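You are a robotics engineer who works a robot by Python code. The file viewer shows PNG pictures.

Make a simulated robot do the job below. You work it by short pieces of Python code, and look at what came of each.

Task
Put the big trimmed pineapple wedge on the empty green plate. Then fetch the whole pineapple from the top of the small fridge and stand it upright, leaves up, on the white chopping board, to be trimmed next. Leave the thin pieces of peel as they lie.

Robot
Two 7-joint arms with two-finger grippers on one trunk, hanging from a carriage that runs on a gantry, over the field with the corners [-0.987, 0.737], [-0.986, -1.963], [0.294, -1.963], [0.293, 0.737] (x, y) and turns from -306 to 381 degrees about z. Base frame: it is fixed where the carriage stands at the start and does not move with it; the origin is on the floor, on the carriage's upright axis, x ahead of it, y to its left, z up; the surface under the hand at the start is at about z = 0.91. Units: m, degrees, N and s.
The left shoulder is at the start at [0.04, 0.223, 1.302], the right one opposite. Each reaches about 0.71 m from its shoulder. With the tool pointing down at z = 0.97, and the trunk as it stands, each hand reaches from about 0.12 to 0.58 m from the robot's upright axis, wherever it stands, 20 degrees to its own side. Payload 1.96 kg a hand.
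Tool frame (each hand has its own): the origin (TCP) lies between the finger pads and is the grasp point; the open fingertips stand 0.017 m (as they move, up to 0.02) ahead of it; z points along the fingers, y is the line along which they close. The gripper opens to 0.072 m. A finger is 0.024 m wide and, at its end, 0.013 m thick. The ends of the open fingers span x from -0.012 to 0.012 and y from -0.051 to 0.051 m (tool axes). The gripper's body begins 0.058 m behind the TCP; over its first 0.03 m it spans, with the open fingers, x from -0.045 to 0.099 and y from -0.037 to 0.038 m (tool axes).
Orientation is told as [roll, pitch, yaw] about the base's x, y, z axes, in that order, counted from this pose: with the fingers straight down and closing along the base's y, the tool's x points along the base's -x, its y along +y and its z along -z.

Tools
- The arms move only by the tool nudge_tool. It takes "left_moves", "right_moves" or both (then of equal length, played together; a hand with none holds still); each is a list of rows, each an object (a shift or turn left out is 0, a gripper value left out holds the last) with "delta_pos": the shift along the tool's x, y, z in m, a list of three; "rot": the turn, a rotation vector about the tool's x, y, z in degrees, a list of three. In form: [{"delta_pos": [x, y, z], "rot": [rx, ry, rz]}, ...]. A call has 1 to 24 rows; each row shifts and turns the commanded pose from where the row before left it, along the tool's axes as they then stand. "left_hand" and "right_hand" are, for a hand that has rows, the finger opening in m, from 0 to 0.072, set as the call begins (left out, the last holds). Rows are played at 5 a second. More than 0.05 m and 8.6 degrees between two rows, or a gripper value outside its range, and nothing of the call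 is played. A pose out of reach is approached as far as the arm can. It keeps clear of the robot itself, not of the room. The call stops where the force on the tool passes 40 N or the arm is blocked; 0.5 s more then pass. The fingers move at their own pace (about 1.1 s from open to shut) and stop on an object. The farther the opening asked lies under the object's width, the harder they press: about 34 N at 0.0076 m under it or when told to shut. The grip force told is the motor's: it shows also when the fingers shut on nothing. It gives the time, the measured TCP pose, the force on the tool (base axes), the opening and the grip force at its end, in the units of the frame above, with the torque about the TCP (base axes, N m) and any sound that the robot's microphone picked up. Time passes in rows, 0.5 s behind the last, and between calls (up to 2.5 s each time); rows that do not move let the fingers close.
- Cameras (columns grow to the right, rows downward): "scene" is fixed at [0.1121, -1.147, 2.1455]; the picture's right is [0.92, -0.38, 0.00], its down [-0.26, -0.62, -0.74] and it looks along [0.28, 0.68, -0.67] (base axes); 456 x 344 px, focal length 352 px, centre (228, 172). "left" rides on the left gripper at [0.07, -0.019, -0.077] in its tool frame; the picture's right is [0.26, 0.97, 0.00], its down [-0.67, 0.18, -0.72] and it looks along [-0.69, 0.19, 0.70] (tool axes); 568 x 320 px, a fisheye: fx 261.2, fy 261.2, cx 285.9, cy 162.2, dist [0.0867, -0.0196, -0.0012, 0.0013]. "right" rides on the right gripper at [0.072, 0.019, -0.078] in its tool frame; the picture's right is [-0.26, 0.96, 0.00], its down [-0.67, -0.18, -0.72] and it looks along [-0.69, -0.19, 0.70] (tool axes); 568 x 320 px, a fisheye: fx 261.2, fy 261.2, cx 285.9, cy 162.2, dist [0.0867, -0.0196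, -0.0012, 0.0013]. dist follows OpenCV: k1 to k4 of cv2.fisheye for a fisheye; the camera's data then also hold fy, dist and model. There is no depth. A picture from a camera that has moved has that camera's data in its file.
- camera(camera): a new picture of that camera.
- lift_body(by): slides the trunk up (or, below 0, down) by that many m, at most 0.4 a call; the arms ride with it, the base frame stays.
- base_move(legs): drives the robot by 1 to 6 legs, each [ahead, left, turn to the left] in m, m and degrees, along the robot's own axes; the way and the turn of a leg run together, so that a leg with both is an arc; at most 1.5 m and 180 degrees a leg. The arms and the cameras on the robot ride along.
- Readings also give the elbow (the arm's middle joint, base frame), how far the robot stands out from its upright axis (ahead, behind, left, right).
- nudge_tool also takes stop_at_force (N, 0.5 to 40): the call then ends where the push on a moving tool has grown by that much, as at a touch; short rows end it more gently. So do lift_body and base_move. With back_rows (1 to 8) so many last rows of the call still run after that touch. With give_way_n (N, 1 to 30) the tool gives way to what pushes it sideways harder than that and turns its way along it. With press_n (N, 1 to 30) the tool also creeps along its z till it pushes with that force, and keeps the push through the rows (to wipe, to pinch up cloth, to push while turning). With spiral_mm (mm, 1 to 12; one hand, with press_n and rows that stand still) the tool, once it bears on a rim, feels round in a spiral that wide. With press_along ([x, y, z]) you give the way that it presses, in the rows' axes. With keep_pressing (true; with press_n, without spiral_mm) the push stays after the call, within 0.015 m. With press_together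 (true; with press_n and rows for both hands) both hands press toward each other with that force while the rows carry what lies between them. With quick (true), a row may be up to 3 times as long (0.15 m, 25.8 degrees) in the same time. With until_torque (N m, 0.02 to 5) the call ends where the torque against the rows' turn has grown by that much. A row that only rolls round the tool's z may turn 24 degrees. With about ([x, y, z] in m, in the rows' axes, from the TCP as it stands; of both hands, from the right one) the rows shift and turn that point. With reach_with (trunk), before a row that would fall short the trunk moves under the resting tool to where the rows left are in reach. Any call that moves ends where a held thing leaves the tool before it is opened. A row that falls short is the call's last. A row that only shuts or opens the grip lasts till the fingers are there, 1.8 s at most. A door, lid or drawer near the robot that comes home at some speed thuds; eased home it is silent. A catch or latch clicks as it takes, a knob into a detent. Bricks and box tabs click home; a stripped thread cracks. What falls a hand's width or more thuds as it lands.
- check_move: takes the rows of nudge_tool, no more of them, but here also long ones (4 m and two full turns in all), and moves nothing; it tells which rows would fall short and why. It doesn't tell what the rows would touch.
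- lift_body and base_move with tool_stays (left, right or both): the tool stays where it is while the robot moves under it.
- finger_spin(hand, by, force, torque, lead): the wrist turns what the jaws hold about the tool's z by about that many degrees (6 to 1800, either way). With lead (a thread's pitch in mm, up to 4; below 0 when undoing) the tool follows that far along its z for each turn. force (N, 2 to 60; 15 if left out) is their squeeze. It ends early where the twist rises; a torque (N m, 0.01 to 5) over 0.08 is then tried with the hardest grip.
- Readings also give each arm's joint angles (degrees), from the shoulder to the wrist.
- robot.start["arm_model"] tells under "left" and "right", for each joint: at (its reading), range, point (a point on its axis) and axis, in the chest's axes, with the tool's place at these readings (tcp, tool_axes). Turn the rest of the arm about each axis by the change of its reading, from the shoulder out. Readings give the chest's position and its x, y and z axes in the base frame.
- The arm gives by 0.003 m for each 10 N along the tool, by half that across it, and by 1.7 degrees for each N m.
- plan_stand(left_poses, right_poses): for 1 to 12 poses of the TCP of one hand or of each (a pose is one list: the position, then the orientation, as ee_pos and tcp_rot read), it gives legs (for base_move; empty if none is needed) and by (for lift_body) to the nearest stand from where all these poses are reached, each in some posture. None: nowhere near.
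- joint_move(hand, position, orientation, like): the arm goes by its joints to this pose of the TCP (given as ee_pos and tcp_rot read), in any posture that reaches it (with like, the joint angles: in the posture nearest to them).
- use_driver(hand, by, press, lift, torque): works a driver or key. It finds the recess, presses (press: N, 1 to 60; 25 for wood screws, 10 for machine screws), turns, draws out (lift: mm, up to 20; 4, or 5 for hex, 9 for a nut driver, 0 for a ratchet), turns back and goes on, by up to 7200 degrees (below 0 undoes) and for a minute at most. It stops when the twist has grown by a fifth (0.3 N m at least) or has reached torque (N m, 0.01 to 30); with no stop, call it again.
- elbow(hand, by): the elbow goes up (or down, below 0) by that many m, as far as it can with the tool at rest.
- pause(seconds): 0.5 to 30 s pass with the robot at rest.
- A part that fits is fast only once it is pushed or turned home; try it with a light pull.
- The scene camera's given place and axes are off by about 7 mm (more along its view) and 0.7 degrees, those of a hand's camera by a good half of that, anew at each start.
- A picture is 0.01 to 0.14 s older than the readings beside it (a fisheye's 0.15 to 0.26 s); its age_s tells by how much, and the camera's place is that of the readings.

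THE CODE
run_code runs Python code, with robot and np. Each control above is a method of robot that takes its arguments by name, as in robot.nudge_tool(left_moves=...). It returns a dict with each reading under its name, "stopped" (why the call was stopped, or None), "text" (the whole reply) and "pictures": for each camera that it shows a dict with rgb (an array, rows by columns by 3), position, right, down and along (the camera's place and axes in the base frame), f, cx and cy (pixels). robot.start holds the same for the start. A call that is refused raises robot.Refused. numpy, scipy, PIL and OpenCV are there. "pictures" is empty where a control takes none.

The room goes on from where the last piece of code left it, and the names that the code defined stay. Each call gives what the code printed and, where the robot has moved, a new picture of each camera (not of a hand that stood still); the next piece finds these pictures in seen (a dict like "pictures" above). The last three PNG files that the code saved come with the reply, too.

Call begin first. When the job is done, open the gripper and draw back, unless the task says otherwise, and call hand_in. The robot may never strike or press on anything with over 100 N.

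Request:
begin()

```text
The code runs in /workdir/runs/start0.
t: 0.0
left_ee_pos: [0.4376, 0.3243, 1.2552]
left_tcp_rot: [0.0, 0.0, -0.1]
left_contact_force: [-0.1, 0.2, 0.0]
left_ft_torque: [0.01, -0.01, -0.03]
left_width: 0.0722
left_grip_force: 0.1
left_joint angles: [151.7, 6.6, -13.1, 85.7, -1.2, -65.3, -13.6]
left_elbow: [0.1864, 0.2611, 1.5179]
right_ee_pos: [0.3019, -0.3389, 1.1927]
right_tcp_rot: [-0.1, 0.0, -0.1]
right_contact_force: [0.0, -0.6, 0.0]
right_ft_torque: [0.01, 0.0, -0.01]
right_width: 0.0723
right_grip_force: 0.1
right_joint angles: [164.4, -3.2, -31.5, 125.9, -14.4, -41.3, -20.3]
right_elbow: [0.1324, -0.2246, 1.5486]
trunk travel left (down, up): [-0.625, 0.215]
robot x, y, heading: [-0.0009, 0.0007, 0.1]
stands out: [0.483, 0.094, 0.376, 0.39]
chest position: [0.0001, 0.0002, 1.3026]
chest axes: [[1.0, 0.0, 0.0], [0.0, 1.0, 0.0], [0.0, 0.0, 1.0]]
at 0 s; pictures: scene, right, left
```

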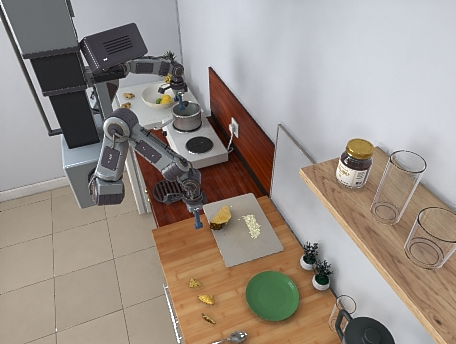

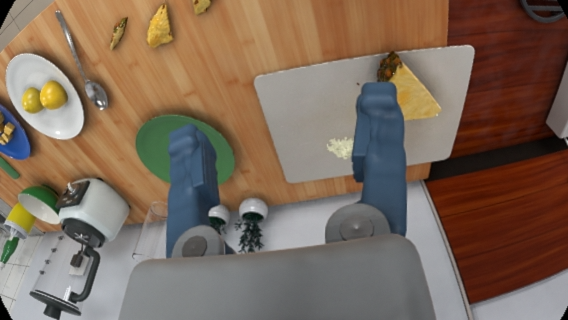

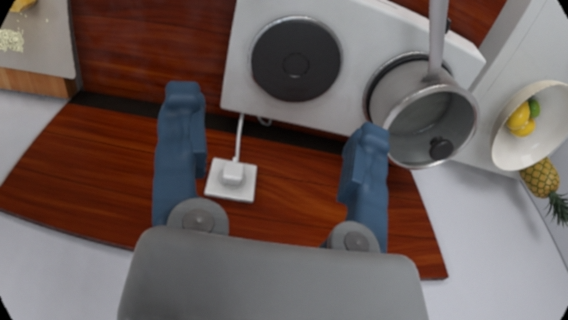

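```python
from PIL import Image
import cv2
print(robot.start.keys())
for k,p in robot.start['pictures'].items():
    print(k,{a:b for a,b in p.items() if a!='rgb'})
print(robot.start['arm_model'])
def save(p,name,s=3,crop=None):
    im=p['rgb'] if isinstance(p,dict) else p
    if crop: im=im[crop[1]:crop[3],crop[0]:crop[2]]
    im=cv2.resize(im,None,fx=s,fy=s,interpolation=cv2.INTER_CUBIC)
    Image.fromarray(im).save(name)
for k,p in robot.start['pictures'].items(): save(p,k+'.png')
```

```text
dict_keys(['stopped', 'text', 't', 'left_ee_pos', 'left_tcp_rot', 'left_contact_force', 'left_ft_torque', 'left_width', 'left_grip_force', 'left_joint angles', 'left_elbow', 'right_ee_pos', 'right_tcp_rot', 'right_contact_force', 'right_ft_torque', 'right_width', 'right_grip_force', 'right_joint angles', 'right_elbow', 'trunk travel left (down, up)', 'robot x, y, heading', 'stands out', 'chest position', 'chest axes', 'pictures', 'arm_model'])
scene {'position': array([ 0.1121, -1.147 ,  2.1455]), 'right': array([ 0.9249, -0.3801,  0.    ]), 'down': array([-0.2554, -0.6216, -0.7405]), 'along': array([ 0.2815,  0.6849, -0.6721]), 'f': 351.6, 'cx': 228.0, 'cy': 172.0, 'age_s': 0.046}
right {'position': array([ 0.2281, -0.3185,  1.2702]), 'right': array([2.617e-01, 9.651e-01, 3.000e-04]), 'down': array([ 0.6752, -0.1833,  0.7144]), 'along': array([ 0.6897, -0.1868, -0.6997]), 'f': 261.2, 'cx': 285.9, 'cy': 162.2, 'fy': 261.2, 'dist': array([ 0.0867, -0.0196, -0.0012,  0.0013]), 'model': 'fisheye', 'age_s': 0.263}
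left {'position': array([0.3675, 0.3059, 1.3321]), 'right': array([-2.621e-01,  9.651e-01, -2.000e-04]), 'down': array([0.674 , 0.1833, 0.7156]), 'along': array([ 0.6906,  0.1874, -0.6985]), 'f': 261.2, 'cx': 285.9, 'cy': 162.2, 'fy': 261.2, 'dist': array([ 0.0867, -0.0196, -0.0012,  0.0013]), 'model': 'fisheye', 'age_s': 0.239}
{'left': {'at': [151.71, 6.63, -13.14, 85.7, -1.2, -65.31, -13.59], 'range': [[-66.0, 170.0], [-23.0, 147.0], [-147.0, 147.0], [2.0, 144.0], [-84.0, 84.0], [-115.0, 115.0], [-172.0, 172.0]], 'point': [[0.04, 0.1579, 0.0], [0.04, 0.2227, 0.0], [0.0768, 0.2317, 0.0684], [0.1861, 0.259, 0.2145], [0.3765, 0.3094, 0.1545], [0.4378, 0.3243, 0.1255], [0.4378, 0.3243, 0.0705]], 'axis': [[0.0, -1.0, 0.0], [-0.8805, 0.0, 0.474], [-0.4708, -0.1154, -0.8747], [-0.2534, 0.9673, 0.0088], [0.4062, 0.0982, 0.9085], [0.235, -0.972, 0.0], [0.0001, 0.0, 1.0]], 'slides': [False, False, False, False, False, False, False], 'tcp': [0.4378, 0.3243, -0.0475], 'tool_axes': [[-1.0, 0.0, 0.0001], [0.0, 1.0, 0.0], [-0.0001, 0.0, -1.0]]}, 'right': {'at': [164.39, -3.18, -31.46, 125.94, -14.36, -41.31, -20.31], 'range': [[-66.0, 170.0], [-23.0, 147.0], [-147.0, 147.0], [2.0, 144.0], [-84.0, 84.0], [-115.0, 115.0], [-172.0, 172.0]], 'point': [[0.04, -0.1579, 0.0], [0.04, -0.2227, 0.0], [0.061, -0.2183, 0.0752], [0.133, -0.2227, 0.245], [0.2574, -0.3227, 0.1149], [0.3004, -0.3386, 0.0627], [0.3004, -0.3385, 0.0077]], 'axis': [[0.0, -1.0, 0.0], [0.9631, 0.0, -0.2691], [0.2687, 0.0554, 0.9616], [0.4899, 0.8517, -0.186], [-0.7043, 0.261, -0.6602], [-0.3472, -0.9378, -0.0003], [0.0001, 0.0002, -1.0]], 'slides': [False, False, False, False, False, False, False], 'tcp': [0.3004, -0.3385, -0.1103], 'tool_axes': [[-1.0, 0.0001, -0.0001], [0.0001, 1.0, 0.0002], [0.0001, 0.0002, -1.0]]}}
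at 0 s; pictures: scene.png, right.png, left.png
```

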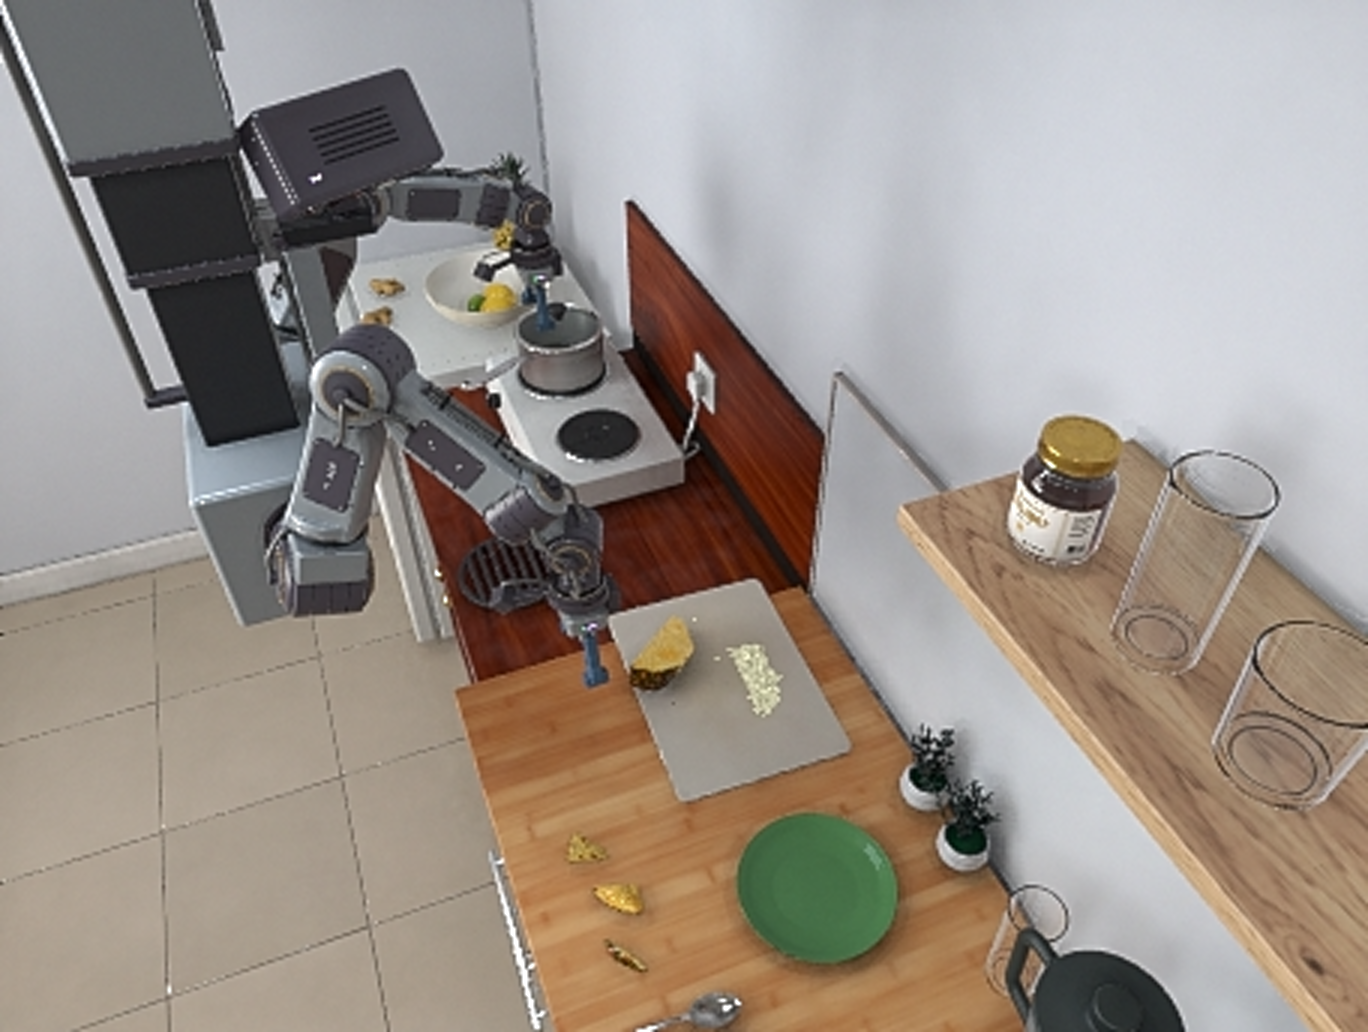

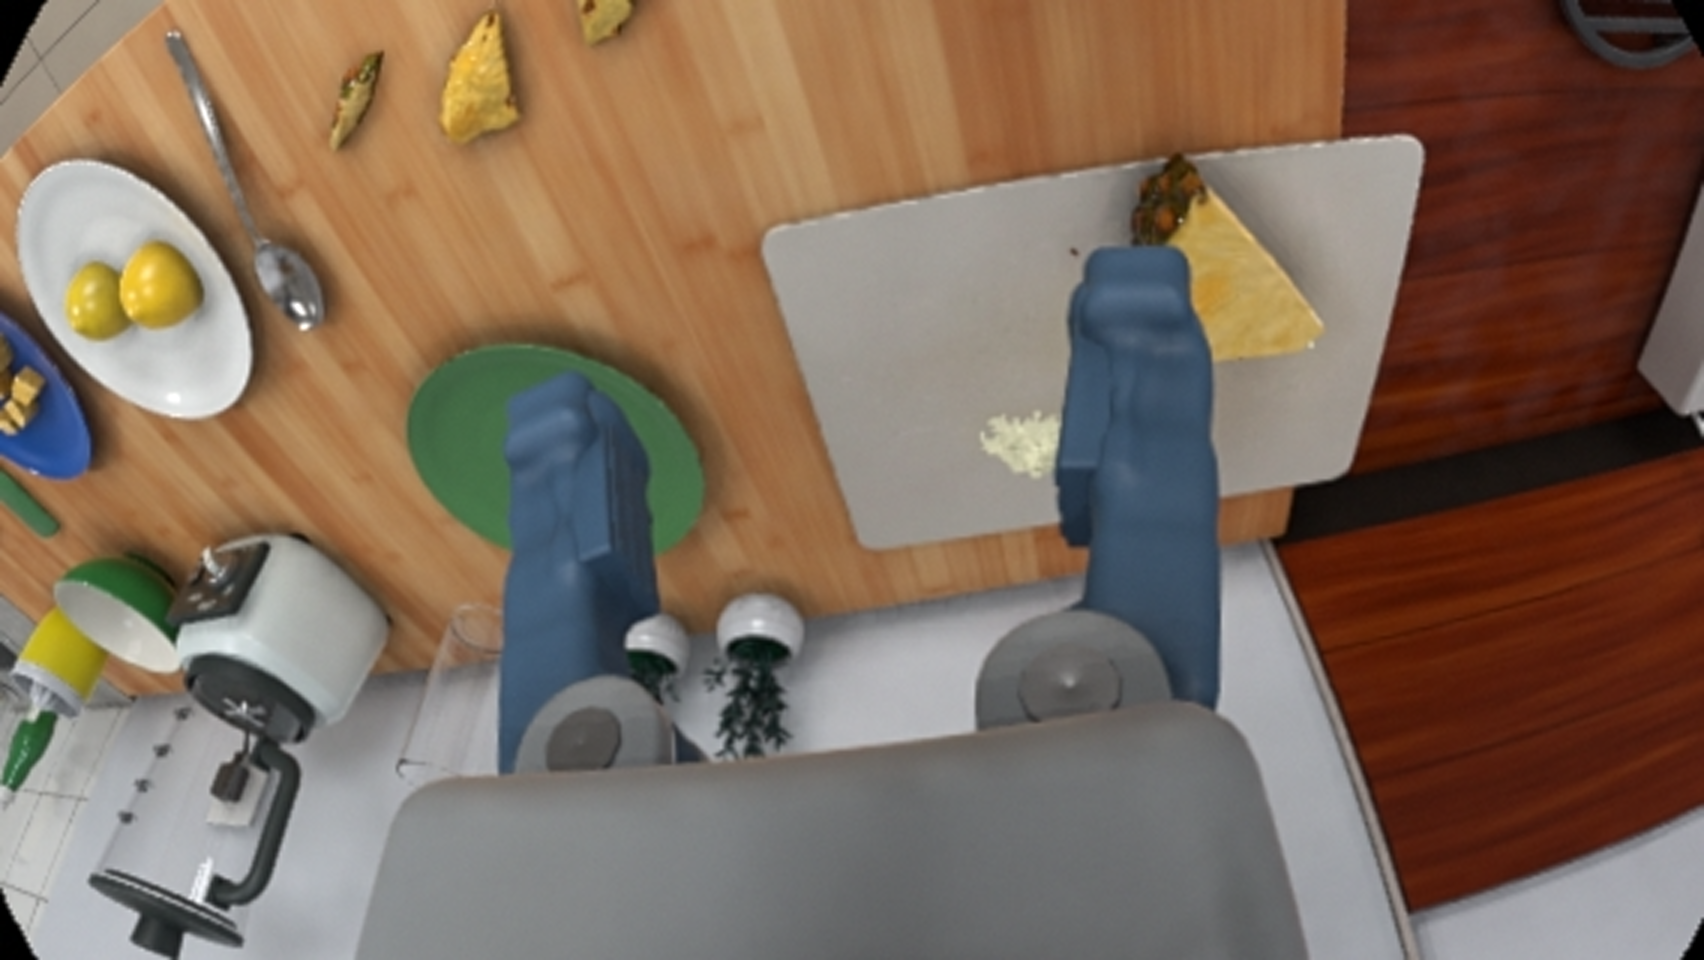

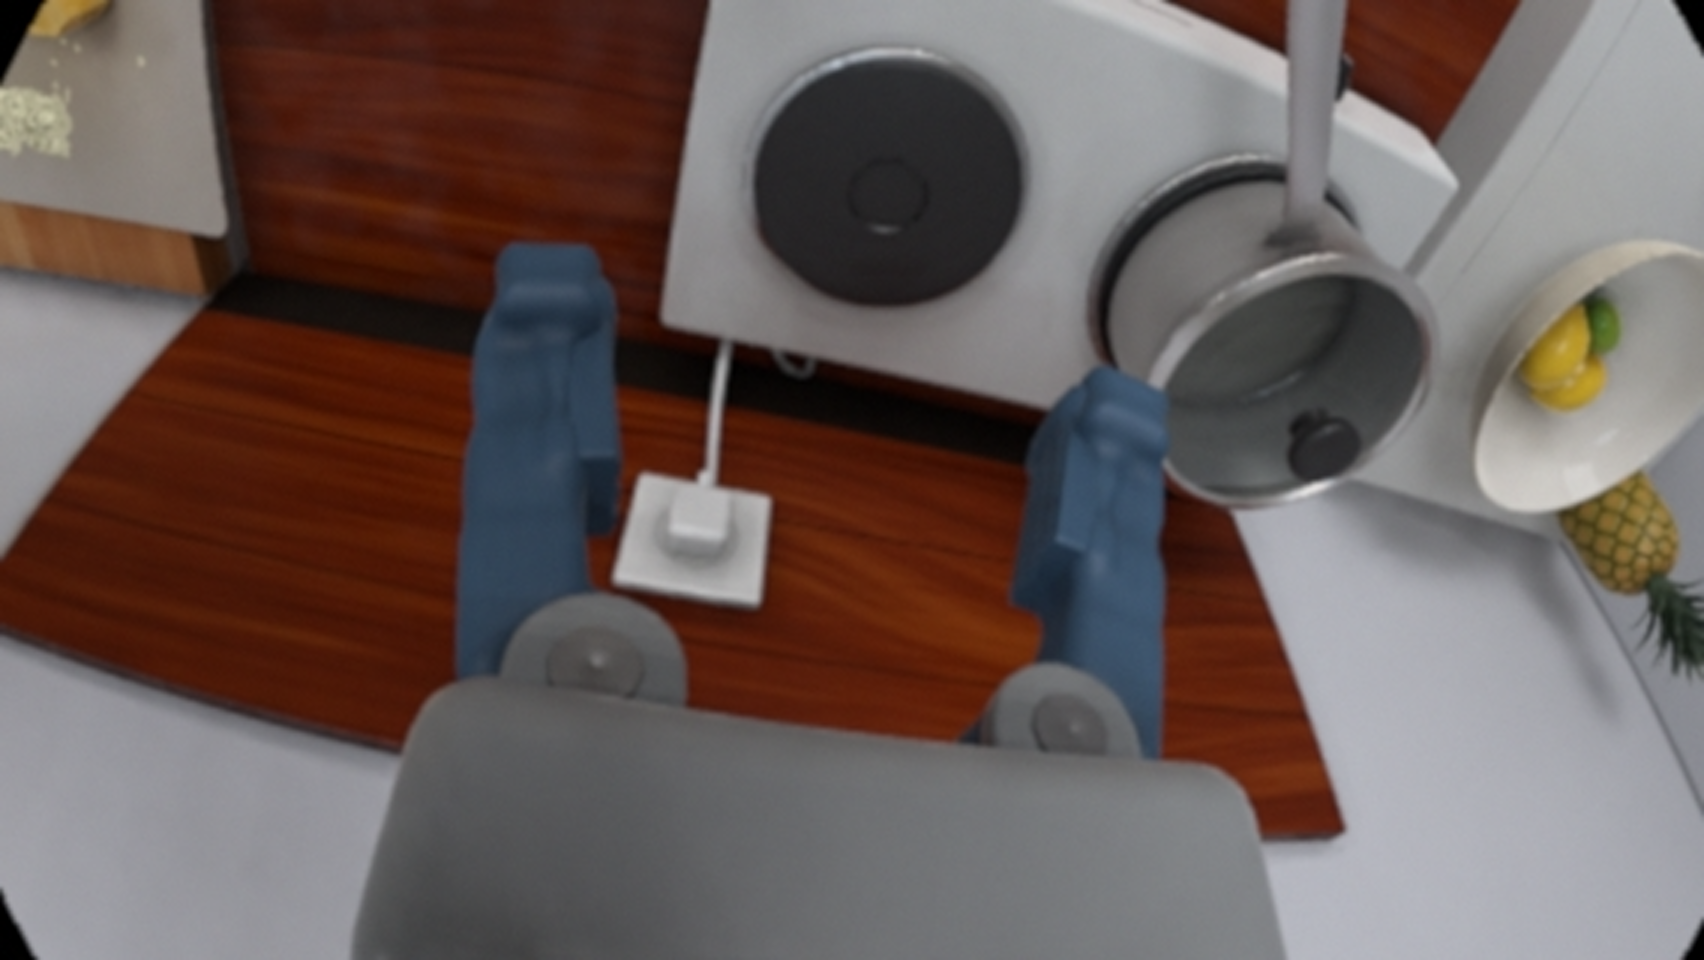

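```python
from scipy.spatial.transform import Rotation as Rot
def ray(p,u,v):
    x=(u-p['cx'])/p['f']; y=(v-p['cy'])/p.get('fy',p['f'])
    if p.get('model')=='fisheye':
        rd=np.hypot(x,y); k=p['dist']; th=rd
        for _ in range(20):
            f=th*(1+k[0]*th**2+k[1]*th**4+k[2]*th**6+k[3]*th**8)-rd
            df=1+3*k[0]*th**2+5*k[1]*th**4+7*k[2]*th**6+9*k[3]*th**8
            th-=f/df
        s=np.sin(th)/max(rd,1e-9)
        d=np.array([x*s,y*s,np.cos(th)])
    else:
        d=np.array([x,y,1.]); d/=np.linalg.norm(d)
    d=d[0]*np.array(p['right'])+d[1]*np.array(p['down'])+d[2]*np.array(p['along'])
    return np.array(p['position']),d/np.linalg.norm(d)
def proj(p,P):
    P=np.asarray(P,float); q=P-np.array(p['position'])
    x=q@np.array(p['right']); y=q@np.array(p['down']); z=q@np.array(p['along'])
    if p.get('model')=='fisheye':
        r=np.hypot(x,y); th=np.arctan2(r,z); k=p['dist']
        rd=th*(1+k[0]*th**2+k[1]*th**4+k[2]*th**6+k[3]*th**8)
        s=rd/np.maximum(r,1e-9)
        u=p['cx']+p['f']*x*s; v=p['cy']+p['fy']*y*s
        u=np.where(th>1.5,-1e4,u)
    else:
        u=p['cx']+p['f']*x/z; v=p['cy']+p['f']*y/z
    return np.stack([u,v],-1)
def onz(p,u,v,z):
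    o,d=ray(p,u,v); return o+d*(z-o[2])/d[2]
def tri(obs):
    A=np.zeros((3,3));b=np.zeros(3);rs=[]
    for p,u,v in obs:
        o,d=ray(p,u,v); M=np.eye(3)-np.outer(d,d); A+=M; b+=M@o; rs.append((o,M))
    X=np.linalg.solve(A,b)
    return X,[float(np.round(np.linalg.norm(M@(X-o)),4)) for o,M in rs]
def top(p,z,xr,yr,res=0.001,name=None,grid=0.05):
    # image: up=+x, left=+y
    xs=np.arange(xr[1],xr[0],-res); ys=np.arange(yr[1],yr[0],-res)
    Y,X=np.meshgrid(ys,xs); P=np.stack([X,Y,np.full_like(X,z)],-1)
    uv=proj(p,P).astype(np.float32)
    im=cv2.remap(p['rgb'],uv[...,0],uv[...,1],cv2.INTER_CUBIC).copy()
    if grid:
        for x in np.arange(np.ceil(xr[0]/grid)*grid,xr[1],grid):
            r=int(round((xr[1]-x)/res)); ov=im.copy(); cv2.line(ov,(0,r),(im.shape[1],r),(0,255,255),1); im=cv2.addWeighted(ov,.35,im,.65,0); cv2.putText(im,'%.2f'%x,(2,r-2),0,0.4,(255,0,0),1)
        for y in np.arange(np.ceil(yr[0]/grid)*grid,yr[1],grid):
            c=int(round((yr[1]-y)/res)); ov=im.copy(); cv2.line(ov,(c,0),(c,im.shape[0]),(0,255,255),1); im=cv2.addWeighted(ov,.35,im,.65,0); cv2.putText(im,'%.2f'%y,(c+2,12),0,0.4,(255,0,0),1)
    if name: Image.fromarray(im).save(name)
    return im
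def pview(p,target,fov=60,size=800,name=None,up=(0,0,1)):
    o=np.array(p['position']); a=np.array(target)-o; a/=np.linalg.norm(a)
    r=np.cross(a,up); r/=np.linalg.norm(r); d=np.cross(a,r)
    f=size/2/np.tan(np.radians(fov/2))
    U,V=np.meshgrid(np.arange(size),np.arange(size))
    P=o+a+((U-size/2)/f)[...,None]*r+((V-size/2)/f)[...,None]*d
    uv=proj(p,P).astype(np.float32)
    im=cv2.remap(p['rgb'],uv[...,0],uv[...,1],cv2.INTER_CUBIC)
    q=dict(rgb=im,position=o,right=r,down=d,along=a,f=f,cx=size/2,cy=size/2)
    if name: Image.fromarray(im).save(name)
    return q
S0=robot.start['pictures']
top(S0['scene'],0.91,(0.1,0.8),(-0.9,0.3),name='a.png')
top(S0['right'],0.91,(0.1,0.8),(-0.9,0.3),name='b.png')
print(tri([(S0['scene'],850/3,748/3),(S0['right'],868/3,548/3)]))
print(tri([(S0['scene'],683/3,798/3),(S0['right'],765/3,233/3)]))
print(tri([(S0['scene'],757/3,578/3),(S0['right'],1350/3,476/3),(S0['left'],226/3,236/3)]))
print(tri([(S0['scene'],508/3,168/3),(S0['left'],1690/3,630/3)]))
print(tri([(S0['scene'],678/3,617/3),(S0['right'],1322/3,328/3)]))
```

```text
(array([ 0.65976058, -0.42437341,  0.90313312]), [0.0047, 0.0047])
(array([ 0.40559101, -0.41167598,  0.90625858]), [0.009, 0.009])
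(array([ 0.67520291, -0.06865227,  0.90349357]), [0.0097, 0.004, 0.0081])
(array([0.65915376, 1.36821182, 1.02111195]), [0.0109, 0.0109])
(array([ 0.52775946, -0.10993915,  0.91174347]), [0.0041, 0.0041])
at 0 s; pictures: a.png, b.png
```

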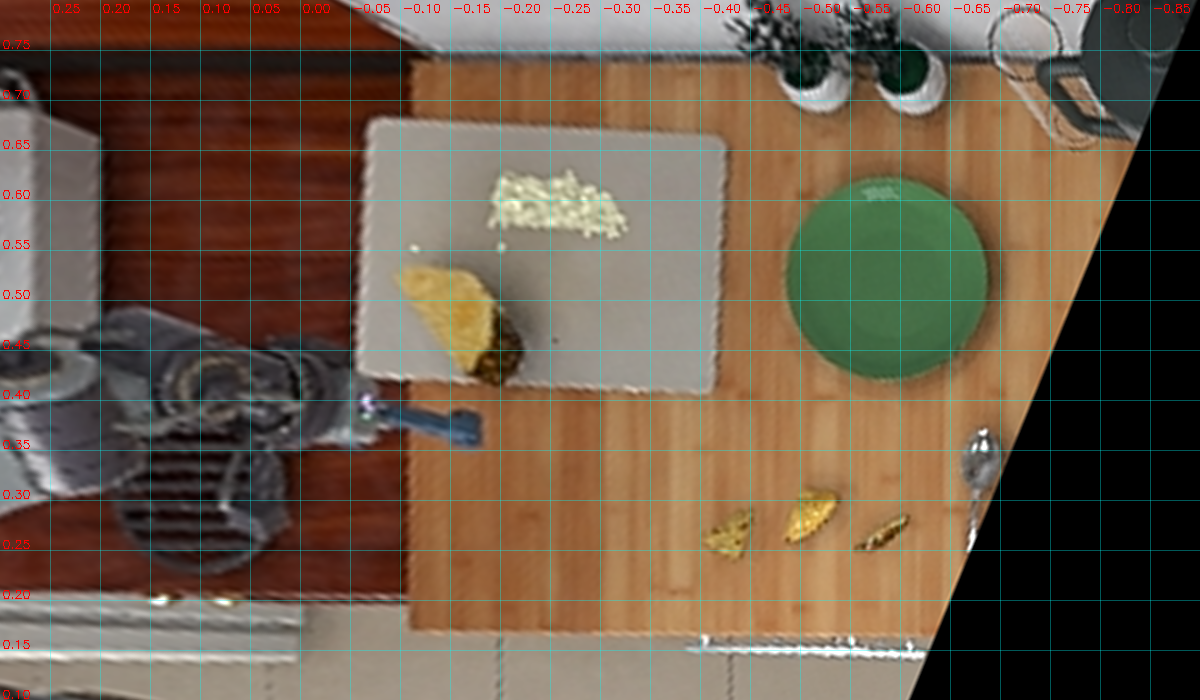

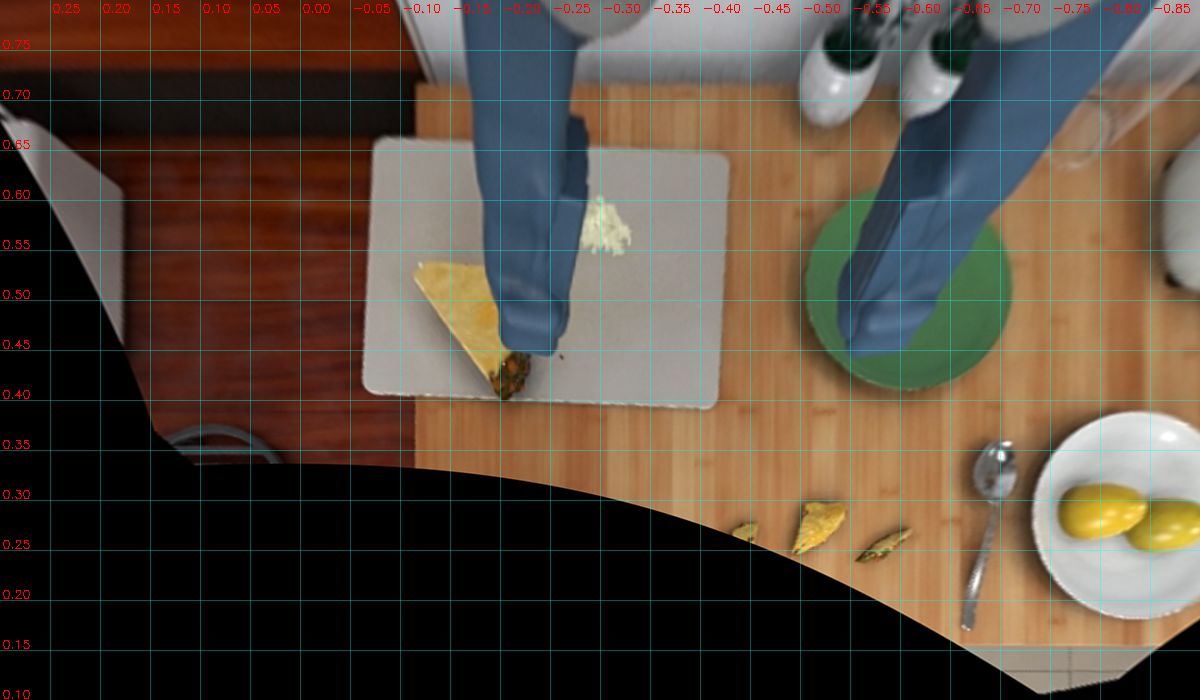

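```python
R0=np.diag([-1.,1,-1])
def Rof(rpy): return Rot.from_euler('xyz',rpy,degrees=True).as_matrix()@R0
def rpyof(R): return Rot.from_matrix(R@R0.T).as_euler('xyz',degrees=True)
ST=dict(robot.start)
def upd(r,show=True):
    global ST
    for k,v in r.items():
        if k!='pictures': ST[k]=v
    if show: brief(r)
    return r
def brief(r):
    print('stopped:',r.get('stopped'),'| t',r.get('t'),'| base',r.get('robot x, y, heading'),'chest',r.get('chest position'))
    for h in('left','right'):
        if h+'_ee_pos' in r: print(' ',h,r[h+'_ee_pos'],r[h+'_tcp_rot'],'F',r[h+'_contact_force'],'T',r[h+'_ft_torque'],'w',r[h+'_width'],'g',r[h+'_grip_force'],'elb',r.get(h+'_elbow'),'q',r.get(h+'_joint angles'))
    known=('left_','right_','t:','trunk','robot x','stands','chest')
    ex=[l for l in r['text'].split('\n') if not l.startswith(known)]
    if ex: print('  ',' / '.join(ex))
def pose(h): return np.array(ST[h+'_ee_pos'],float),Rof(ST[h+'_tcp_rot'])
def mkrows(p0,Ra,wps,step=0.03,ang=6,n=None):
    rows=[];p=np.array(p0,float);R=Ra
    for (p1,R1) in wps:
        p1=np.array(p1,float)
        rv=Rot.from_matrix(R.T@R1).as_rotvec()
        N=n or max(1,int(np.ceil(max(np.linalg.norm(p1-p)/step,np.degrees(np.linalg.norm(rv))/ang))))
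        dp=(p1-p)/N
        for i in range(N):
            rows.append({'delta_pos':(R.T@dp).tolist(),'rot':np.degrees(rv/N).tolist()})
            R=R@Rot.from_rotvec(rv/N).as_matrix()
        p=p1
    return rows
def rows_to(h,pos=None,rpy=None,R=None,step=0.03,ang=6,n=None):
    p0,Ra=pose(h)
    R1=R if R is not None else (Rof(rpy) if rpy is not None else Ra)
    return mkrows(p0,Ra,[(p0 if pos is None else pos,R1)],step,ang,n)
def go(h,pos=None,rpy=None,R=None,step=0.03,ang=6,grip=None,n=None,**kw):
    rows=rows_to(h,pos,rpy,R,step,ang,n)
    r=None
    for i in range(0,len(rows),24):
        a={h+'_moves':rows[i:i+24]}
        if grip is not None: a[h+'_hand']=grip
        r=robot.nudge_tool(**a,**kw); upd(r,False)
        if r['stopped']: break
    brief(r); return r
def chk(h,pos=None,rpy=None,R=None):
    r=robot.check_move(**{h+'_moves':rows_to(h,pos,rpy,R,n=10)}); print(r['text']); return r
def cam(c):
    r=robot.camera(camera=c); return r['pictures'][c]
chk('right',[0.42,-0.2,1.12],[0,0,0])
```

```text
every row is in reach
at 0 s; pictures: scene
```

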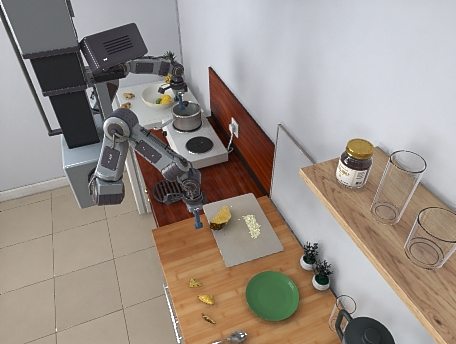

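```python
o,d=ray(S0['scene'],1130/3,440/3); P=o+d*(0.73-o[0])/d[0]; print('shelf back corner',P)
print('shelf front corner',onz(S0['scene'],903/3,510/3,P[2]))
r=go('right',[0.40,-0.19,1.10],[0,0,0])
A1=cam('right'); save(A1,'a.png'); top(A1,0.93,(0.35,0.65),(-0.35,0.0),res=0.0005,name='b.png')
```

```text
shelf back corner [ 0.73       -0.63820332  1.59219169]
shelf front corner [ 0.50559699 -0.64204738  1.59219169]
stopped: None | t 2.0 | base [-0.0009, 0.0007, 0.1] chest [0.0001, 0.0002, 1.3026]
  left [0.4376, 0.3242, 1.2552] [0.0, 0.0, -0.1] F [-0.1, 0.2, 0.4] T [0.03, -0.01, 0.01] w 0.0722 g 0.0 elb [0.1864, 0.2611, 1.5179] q [151.7, 6.6, -13.1, 85.7, -1.2, -65.3, -13.6]
  right [0.3983, -0.1904, 1.101] [-0.2, 0.1, -0.1] F [1.1, -0.8, -0.1] T [0.03, 0.0, 0.01] w 0.0723 g 0.0 elb [0.2205, -0.1792, 1.4842] q [140.9, -10.0, -3.4, 107.2, -11.8, -33.1, 10.2]
   right joints allow a turn about the tool's z of: [180.0, -90.0]
at 2 s; pictures: scene, right, a.png, b.png
```

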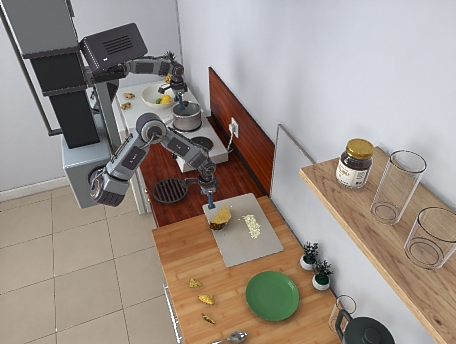

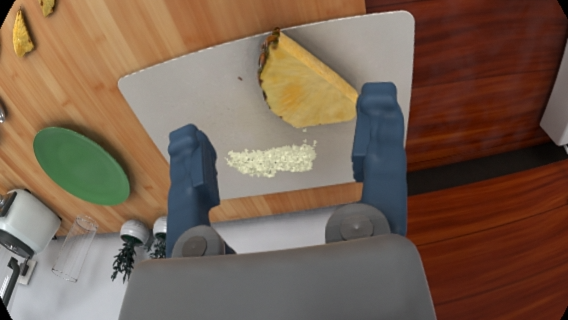

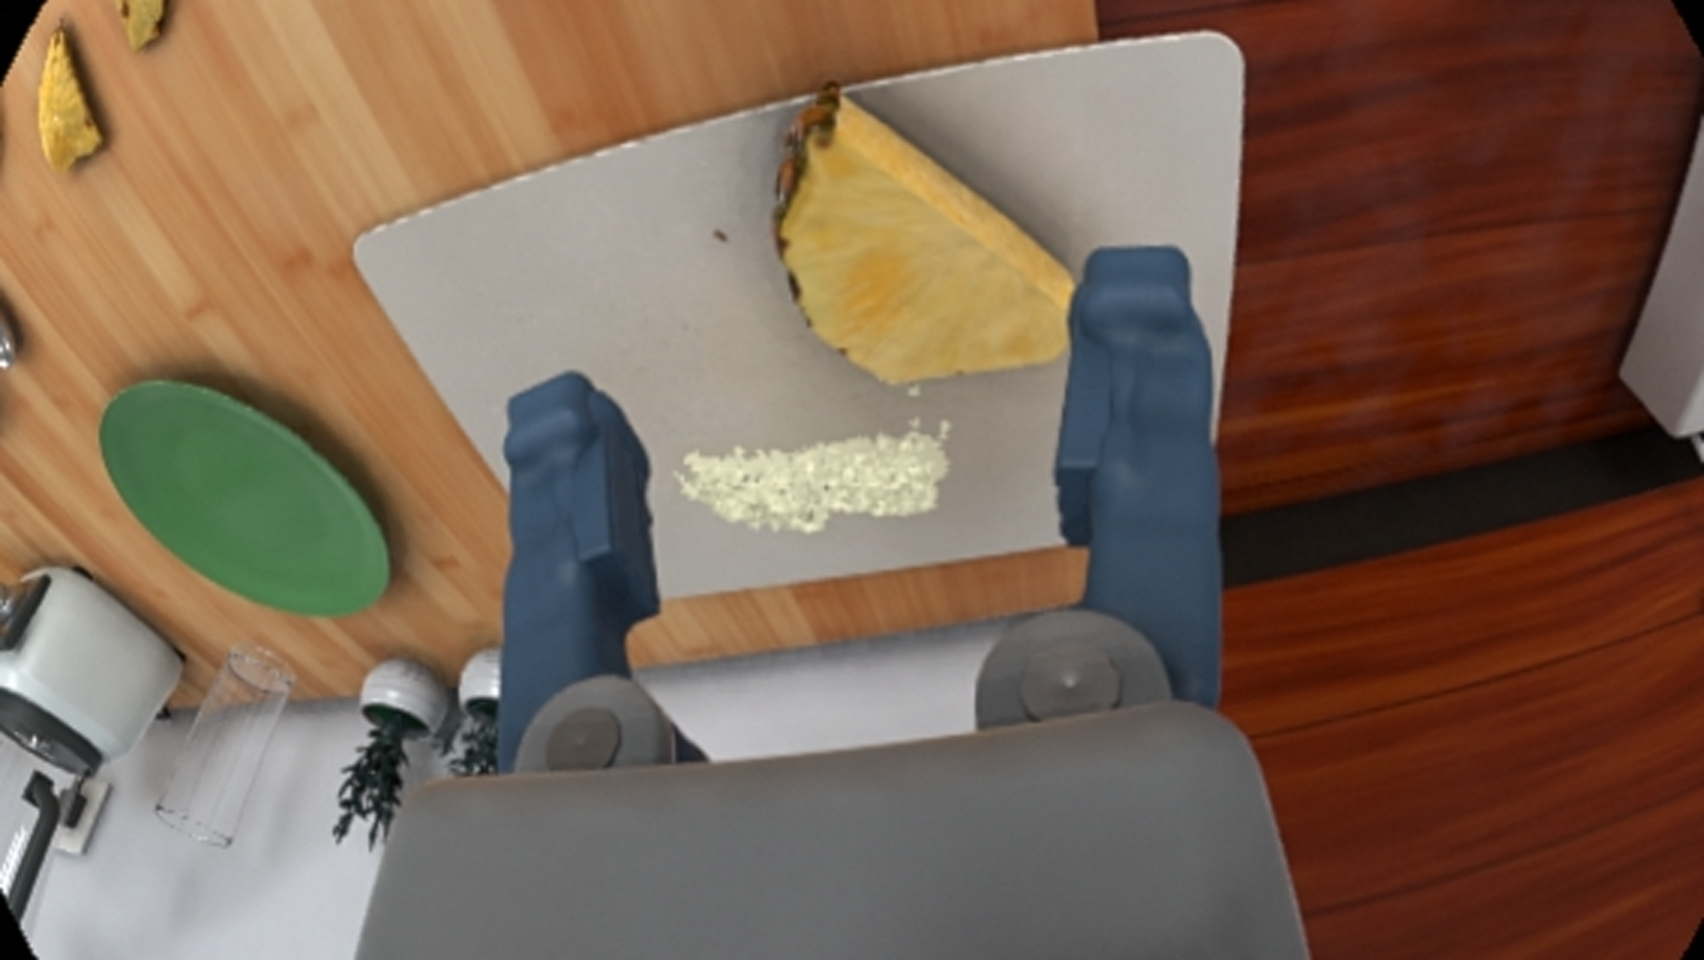

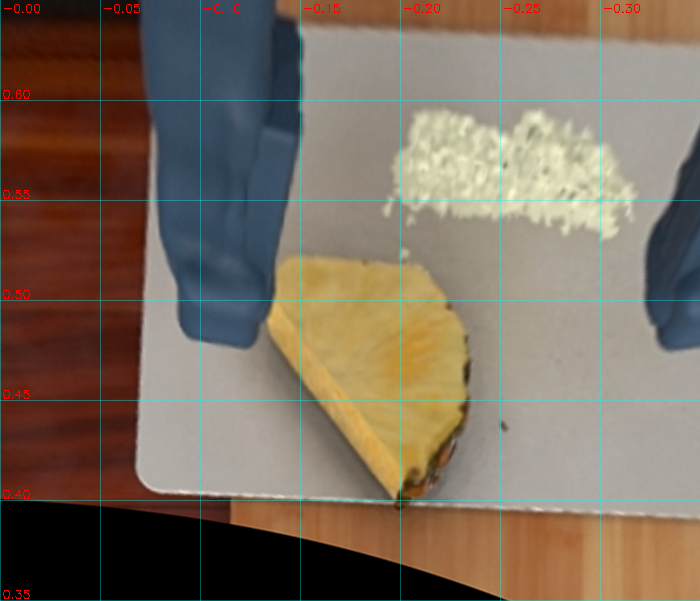

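```python
W=np.array([0.47,-0.18,0.93])
r=go('right',[0.39,-0.13,1.06],[0,0,0])
A2=cam('right'); q2=pview(A2,W,50,name='a.png')
r=go('right',[0.43,-0.25,1.05],[0,0,50])
A3=cam('right'); q3=pview(A3,W,50,name='b.png')
r=go('right',[0.48,-0.18,1.08],[0,0,50])
A4=cam('right'); q4=pview(A4,W,50,name='c.png')
```

```text
stopped: None | t 3.3 | base [-0.0009, 0.0007, 0.1] chest [0.0001, 0.0002, 1.3025]
  left [0.4376, 0.3242, 1.2552] [0.0, 0.0, -0.1] F [0.2, 0.2, 0.4] T [0.01, 0.03, 0.02] w 0.0722 g 0.1 elb [0.1864, 0.2611, 1.5179] q [151.7, 6.6, -13.1, 85.7, -1.2, -65.3, -13.6]
  right [0.3907, -0.1278, 1.0607] [0.2, -0.1, 0.0] F [0.4, 0.7, 1.1] T [0.0, 0.03, 0.03] w 0.0723 g 0.1 elb [0.2385, -0.1666, 1.4603] q [134.5, -11.8, 9.4, 105.1, -1.9, -28.1, 15.9]
   right joints allow a turn about the tool's z of: [180.0, -70.0]
stopped: None | t 5.6 | base [-0.0009, 0.0007, 0.1] chest [0.0001, 0.0003, 1.3025]
  left [0.4375, 0.3243, 1.2552] [0.0, 0.0, -0.1] F [-0.2, 0.2, -0.6] T [0.0, 0.0, 0.01] w 0.0722 g 0.0 elb [0.1864, 0.2611, 1.5179] q [151.7, 6.6, -13.1, 85.7, -1.2, -65.3, -13.6]
  right [0.4309, -0.2522, 1.0463] [0.1, -0.3, 50.2] F [0.7, 0.2, 0.1] T [0.01, 0.02, -0.02] w 0.0723 g 0.0 elb [0.2668, -0.2053, 1.4304] q [125.9, -5.4, -14.5, 95.2, -17.6, -30.7, -45.3]
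   right joints allow a turn about the tool's z of: [260.0, -140.0]
stopped: None | t 7.0 | base [-0.0009, 0.0007, 0.1] chest [0.0001, 0.0002, 1.3025]
  left [0.4376, 0.3242, 1.2552] [0.0, 0.0, -0.1] F [0.0, -0.4, -0.6] T [0.01, 0.03, -0.02] w 0.0722 g 0.0 elb [0.1864, 0.2611, 1.5179] q [151.7, 6.6, -13.1, 85.7, -1.2, -65.3, -13.6]
  right [0.4789, -0.1779, 1.0815] [-0.3, 0.3, 50.1] F [0.0, 0.4, 0.5] T [-0.02, 0.03, 0.0] w 0.0723 g 0.1 elb [0.2664, -0.1796, 1.4275] q [124.7, -10.2, -6.5, 79.7, -15.1, -44.2, -34.8]
   right joints allow a turn about the tool's z of: [270.0, -160.0]
at 7 s; pictures: scene, right, a.png, b.png, c.png
```

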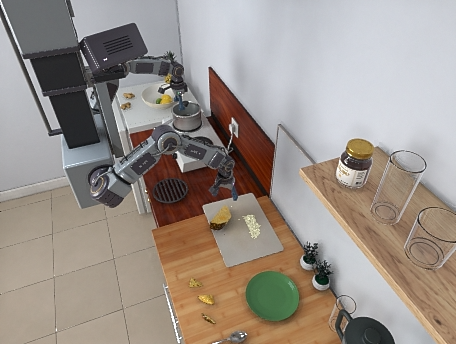

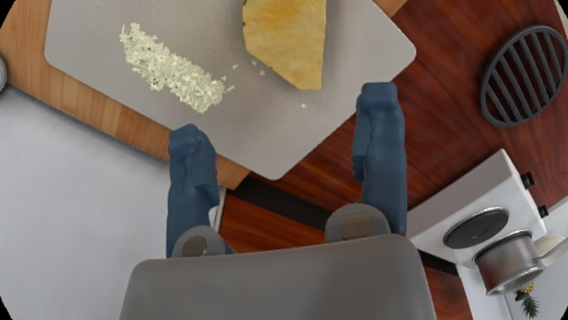

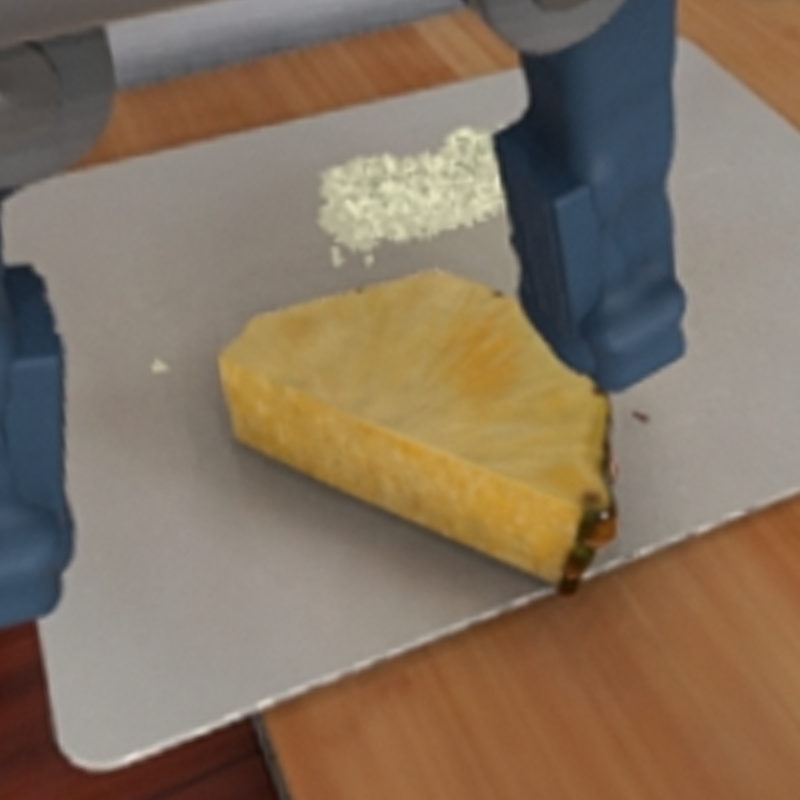

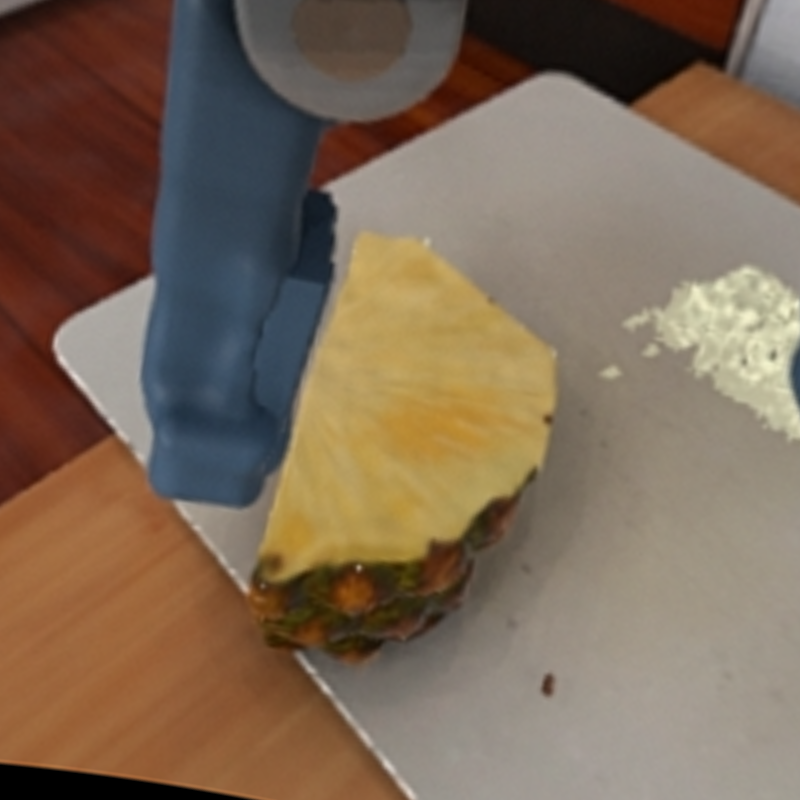

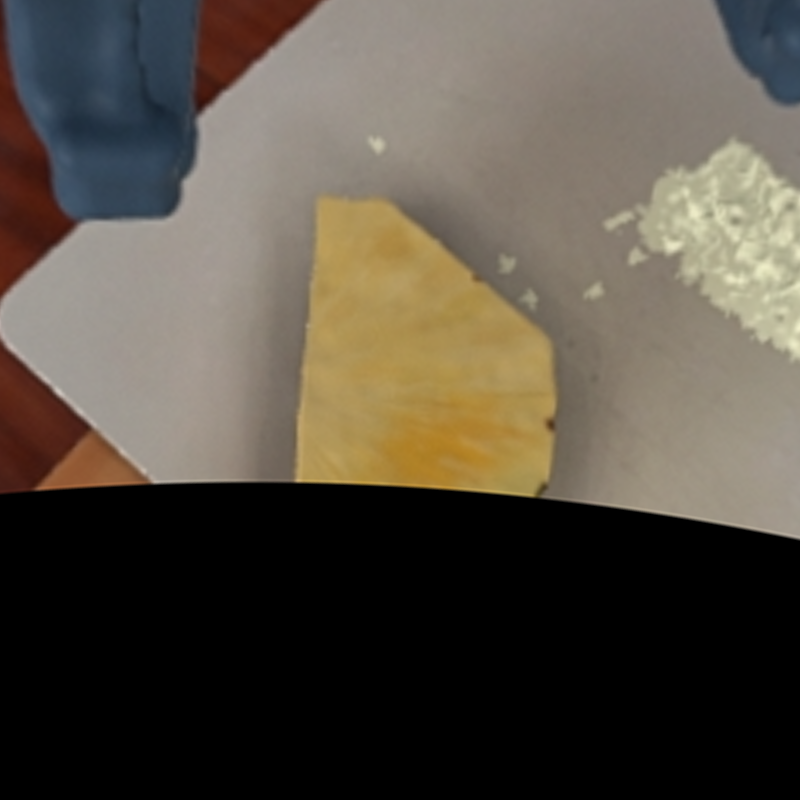

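```python
pts={'far':[(q2,220,358),(q3,360,233),(q4,319,198)],'c2':[(q2,252,318),(q3,418,238),(q4,386,200)],'c3':[(q2,435,270),(q3,555,350),(q4,551,340)],
'dark':[(q2,497,294),(q3,548,419),(q4,550,424)],'sd':[(q2,359,290),(q3,491,299),(q4,477,278)],'near':[(q2,585,503),(q3,265,560)],'crumb':[(q2,160,366),(q3,427,242),(q4,377,145)],'brown':[(q2,641,416),(q3,548,685),(A1,720/3,236/3)]}
WP={}
for k,v in pts.items():
    X,e=tri(v); WP[k]=X; print(k,X.round(4),e)
```

```text
far [ 0.496  -0.1313  0.9474] [0.0015, 0.0008, 0.0022]
c2 [ 0.5073 -0.1456  0.9477] [0.0012, 0.0004, 0.0016]
c3 [ 0.5021 -0.2059  0.9493] [0.0021, 0.0012, 0.0018]
dark [ 0.4846 -0.2194  0.9475] [0.0017, 0.0014, 0.0022]
sd [ 0.504  -0.18    0.9489] [0.0017, 0.0006, 0.0018]
near [ 0.407  -0.2042  0.9448] [0.0003, 0.0003]
crumb [ 0.5388 -0.1159  0.9078] [0.0018, 0.0003, 0.0018]
brown [ 0.4491 -0.261   0.9034] [0.0021, 0.0015, 0.001]
at 7 s; pictures: none, as the robot has not moved
```

```python
r=go('right',[0.40,-0.25,1.02],[0,0,39.3])
A5=cam('right'); q5=pview(A5,W,50,name='a.png')
r=go('right',[0.4708,-0.1921,0.99],[0,0,39.3],step=0.02)
A6=cam('right'); save(A6,'b.png'); top(A6,0.948,(0.38,0.56),(-0.28,-0.10),res=0.0002,name='c.png',grid=0.02)
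```

```text
stopped: None | t 8.6 | base [-0.0009, 0.0007, 0.1] chest [0.0001, 0.0002, 1.3025]
  left [0.4376, 0.3243, 1.2553] [0.0, 0.0, -0.1] F [0.2, -0.9, 0.3] T [0.0, -0.03, 0.02] w 0.0722 g 0.1 elb [0.1864, 0.2611, 1.5179] q [151.7, 6.6, -13.1, 85.7, -1.2, -65.3, -13.6]
  right [0.3976, -0.2488, 1.0198] [0.2, -0.1, 39.2] F [-0.8, -0.7, 0.1] T [-0.02, -0.01, -0.01] w 0.0723 g 0.1 elb [0.2688, -0.2045, 1.4276] q [124.9, -5.0, -12.3, 102.7, -14.2, -22.5, -36.7]
   right joints allow a turn about the tool's z of: [240.0, -150.0]
stopped: None | t 10.2 | base [-0.0009, 0.0007, 0.1] chest [0.0001, 0.0002, 1.3025]
  left [0.4376, 0.3242, 1.2552] [0.0, 0.0, -0.1] F [0.2, -0.3, -0.6] T [0.01, -0.03, -0.02] w 0.0722 g 0.2 elb [0.1864, 0.2611, 1.5179] q [151.7, 6.6, -13.1, 85.7, -1.2, -65.3, -13.6]
  right [0.471, -0.1915, 0.9907] [0.3, 0.1, 39.1] F [0.1, 0.4, 0.0] T [0.0, 0.02, -0.02] w 0.0723 g 0.0 elb [0.2917, -0.1907, 1.3709] q [111.1, -7.8, -6.1, 75.7, -10.6, -35.2, -27.9]
   right joints allow a turn about the tool's z of: [270.0, -170.0]
at 10 s; pictures: scene, right, a.png, b.png, c.png
```

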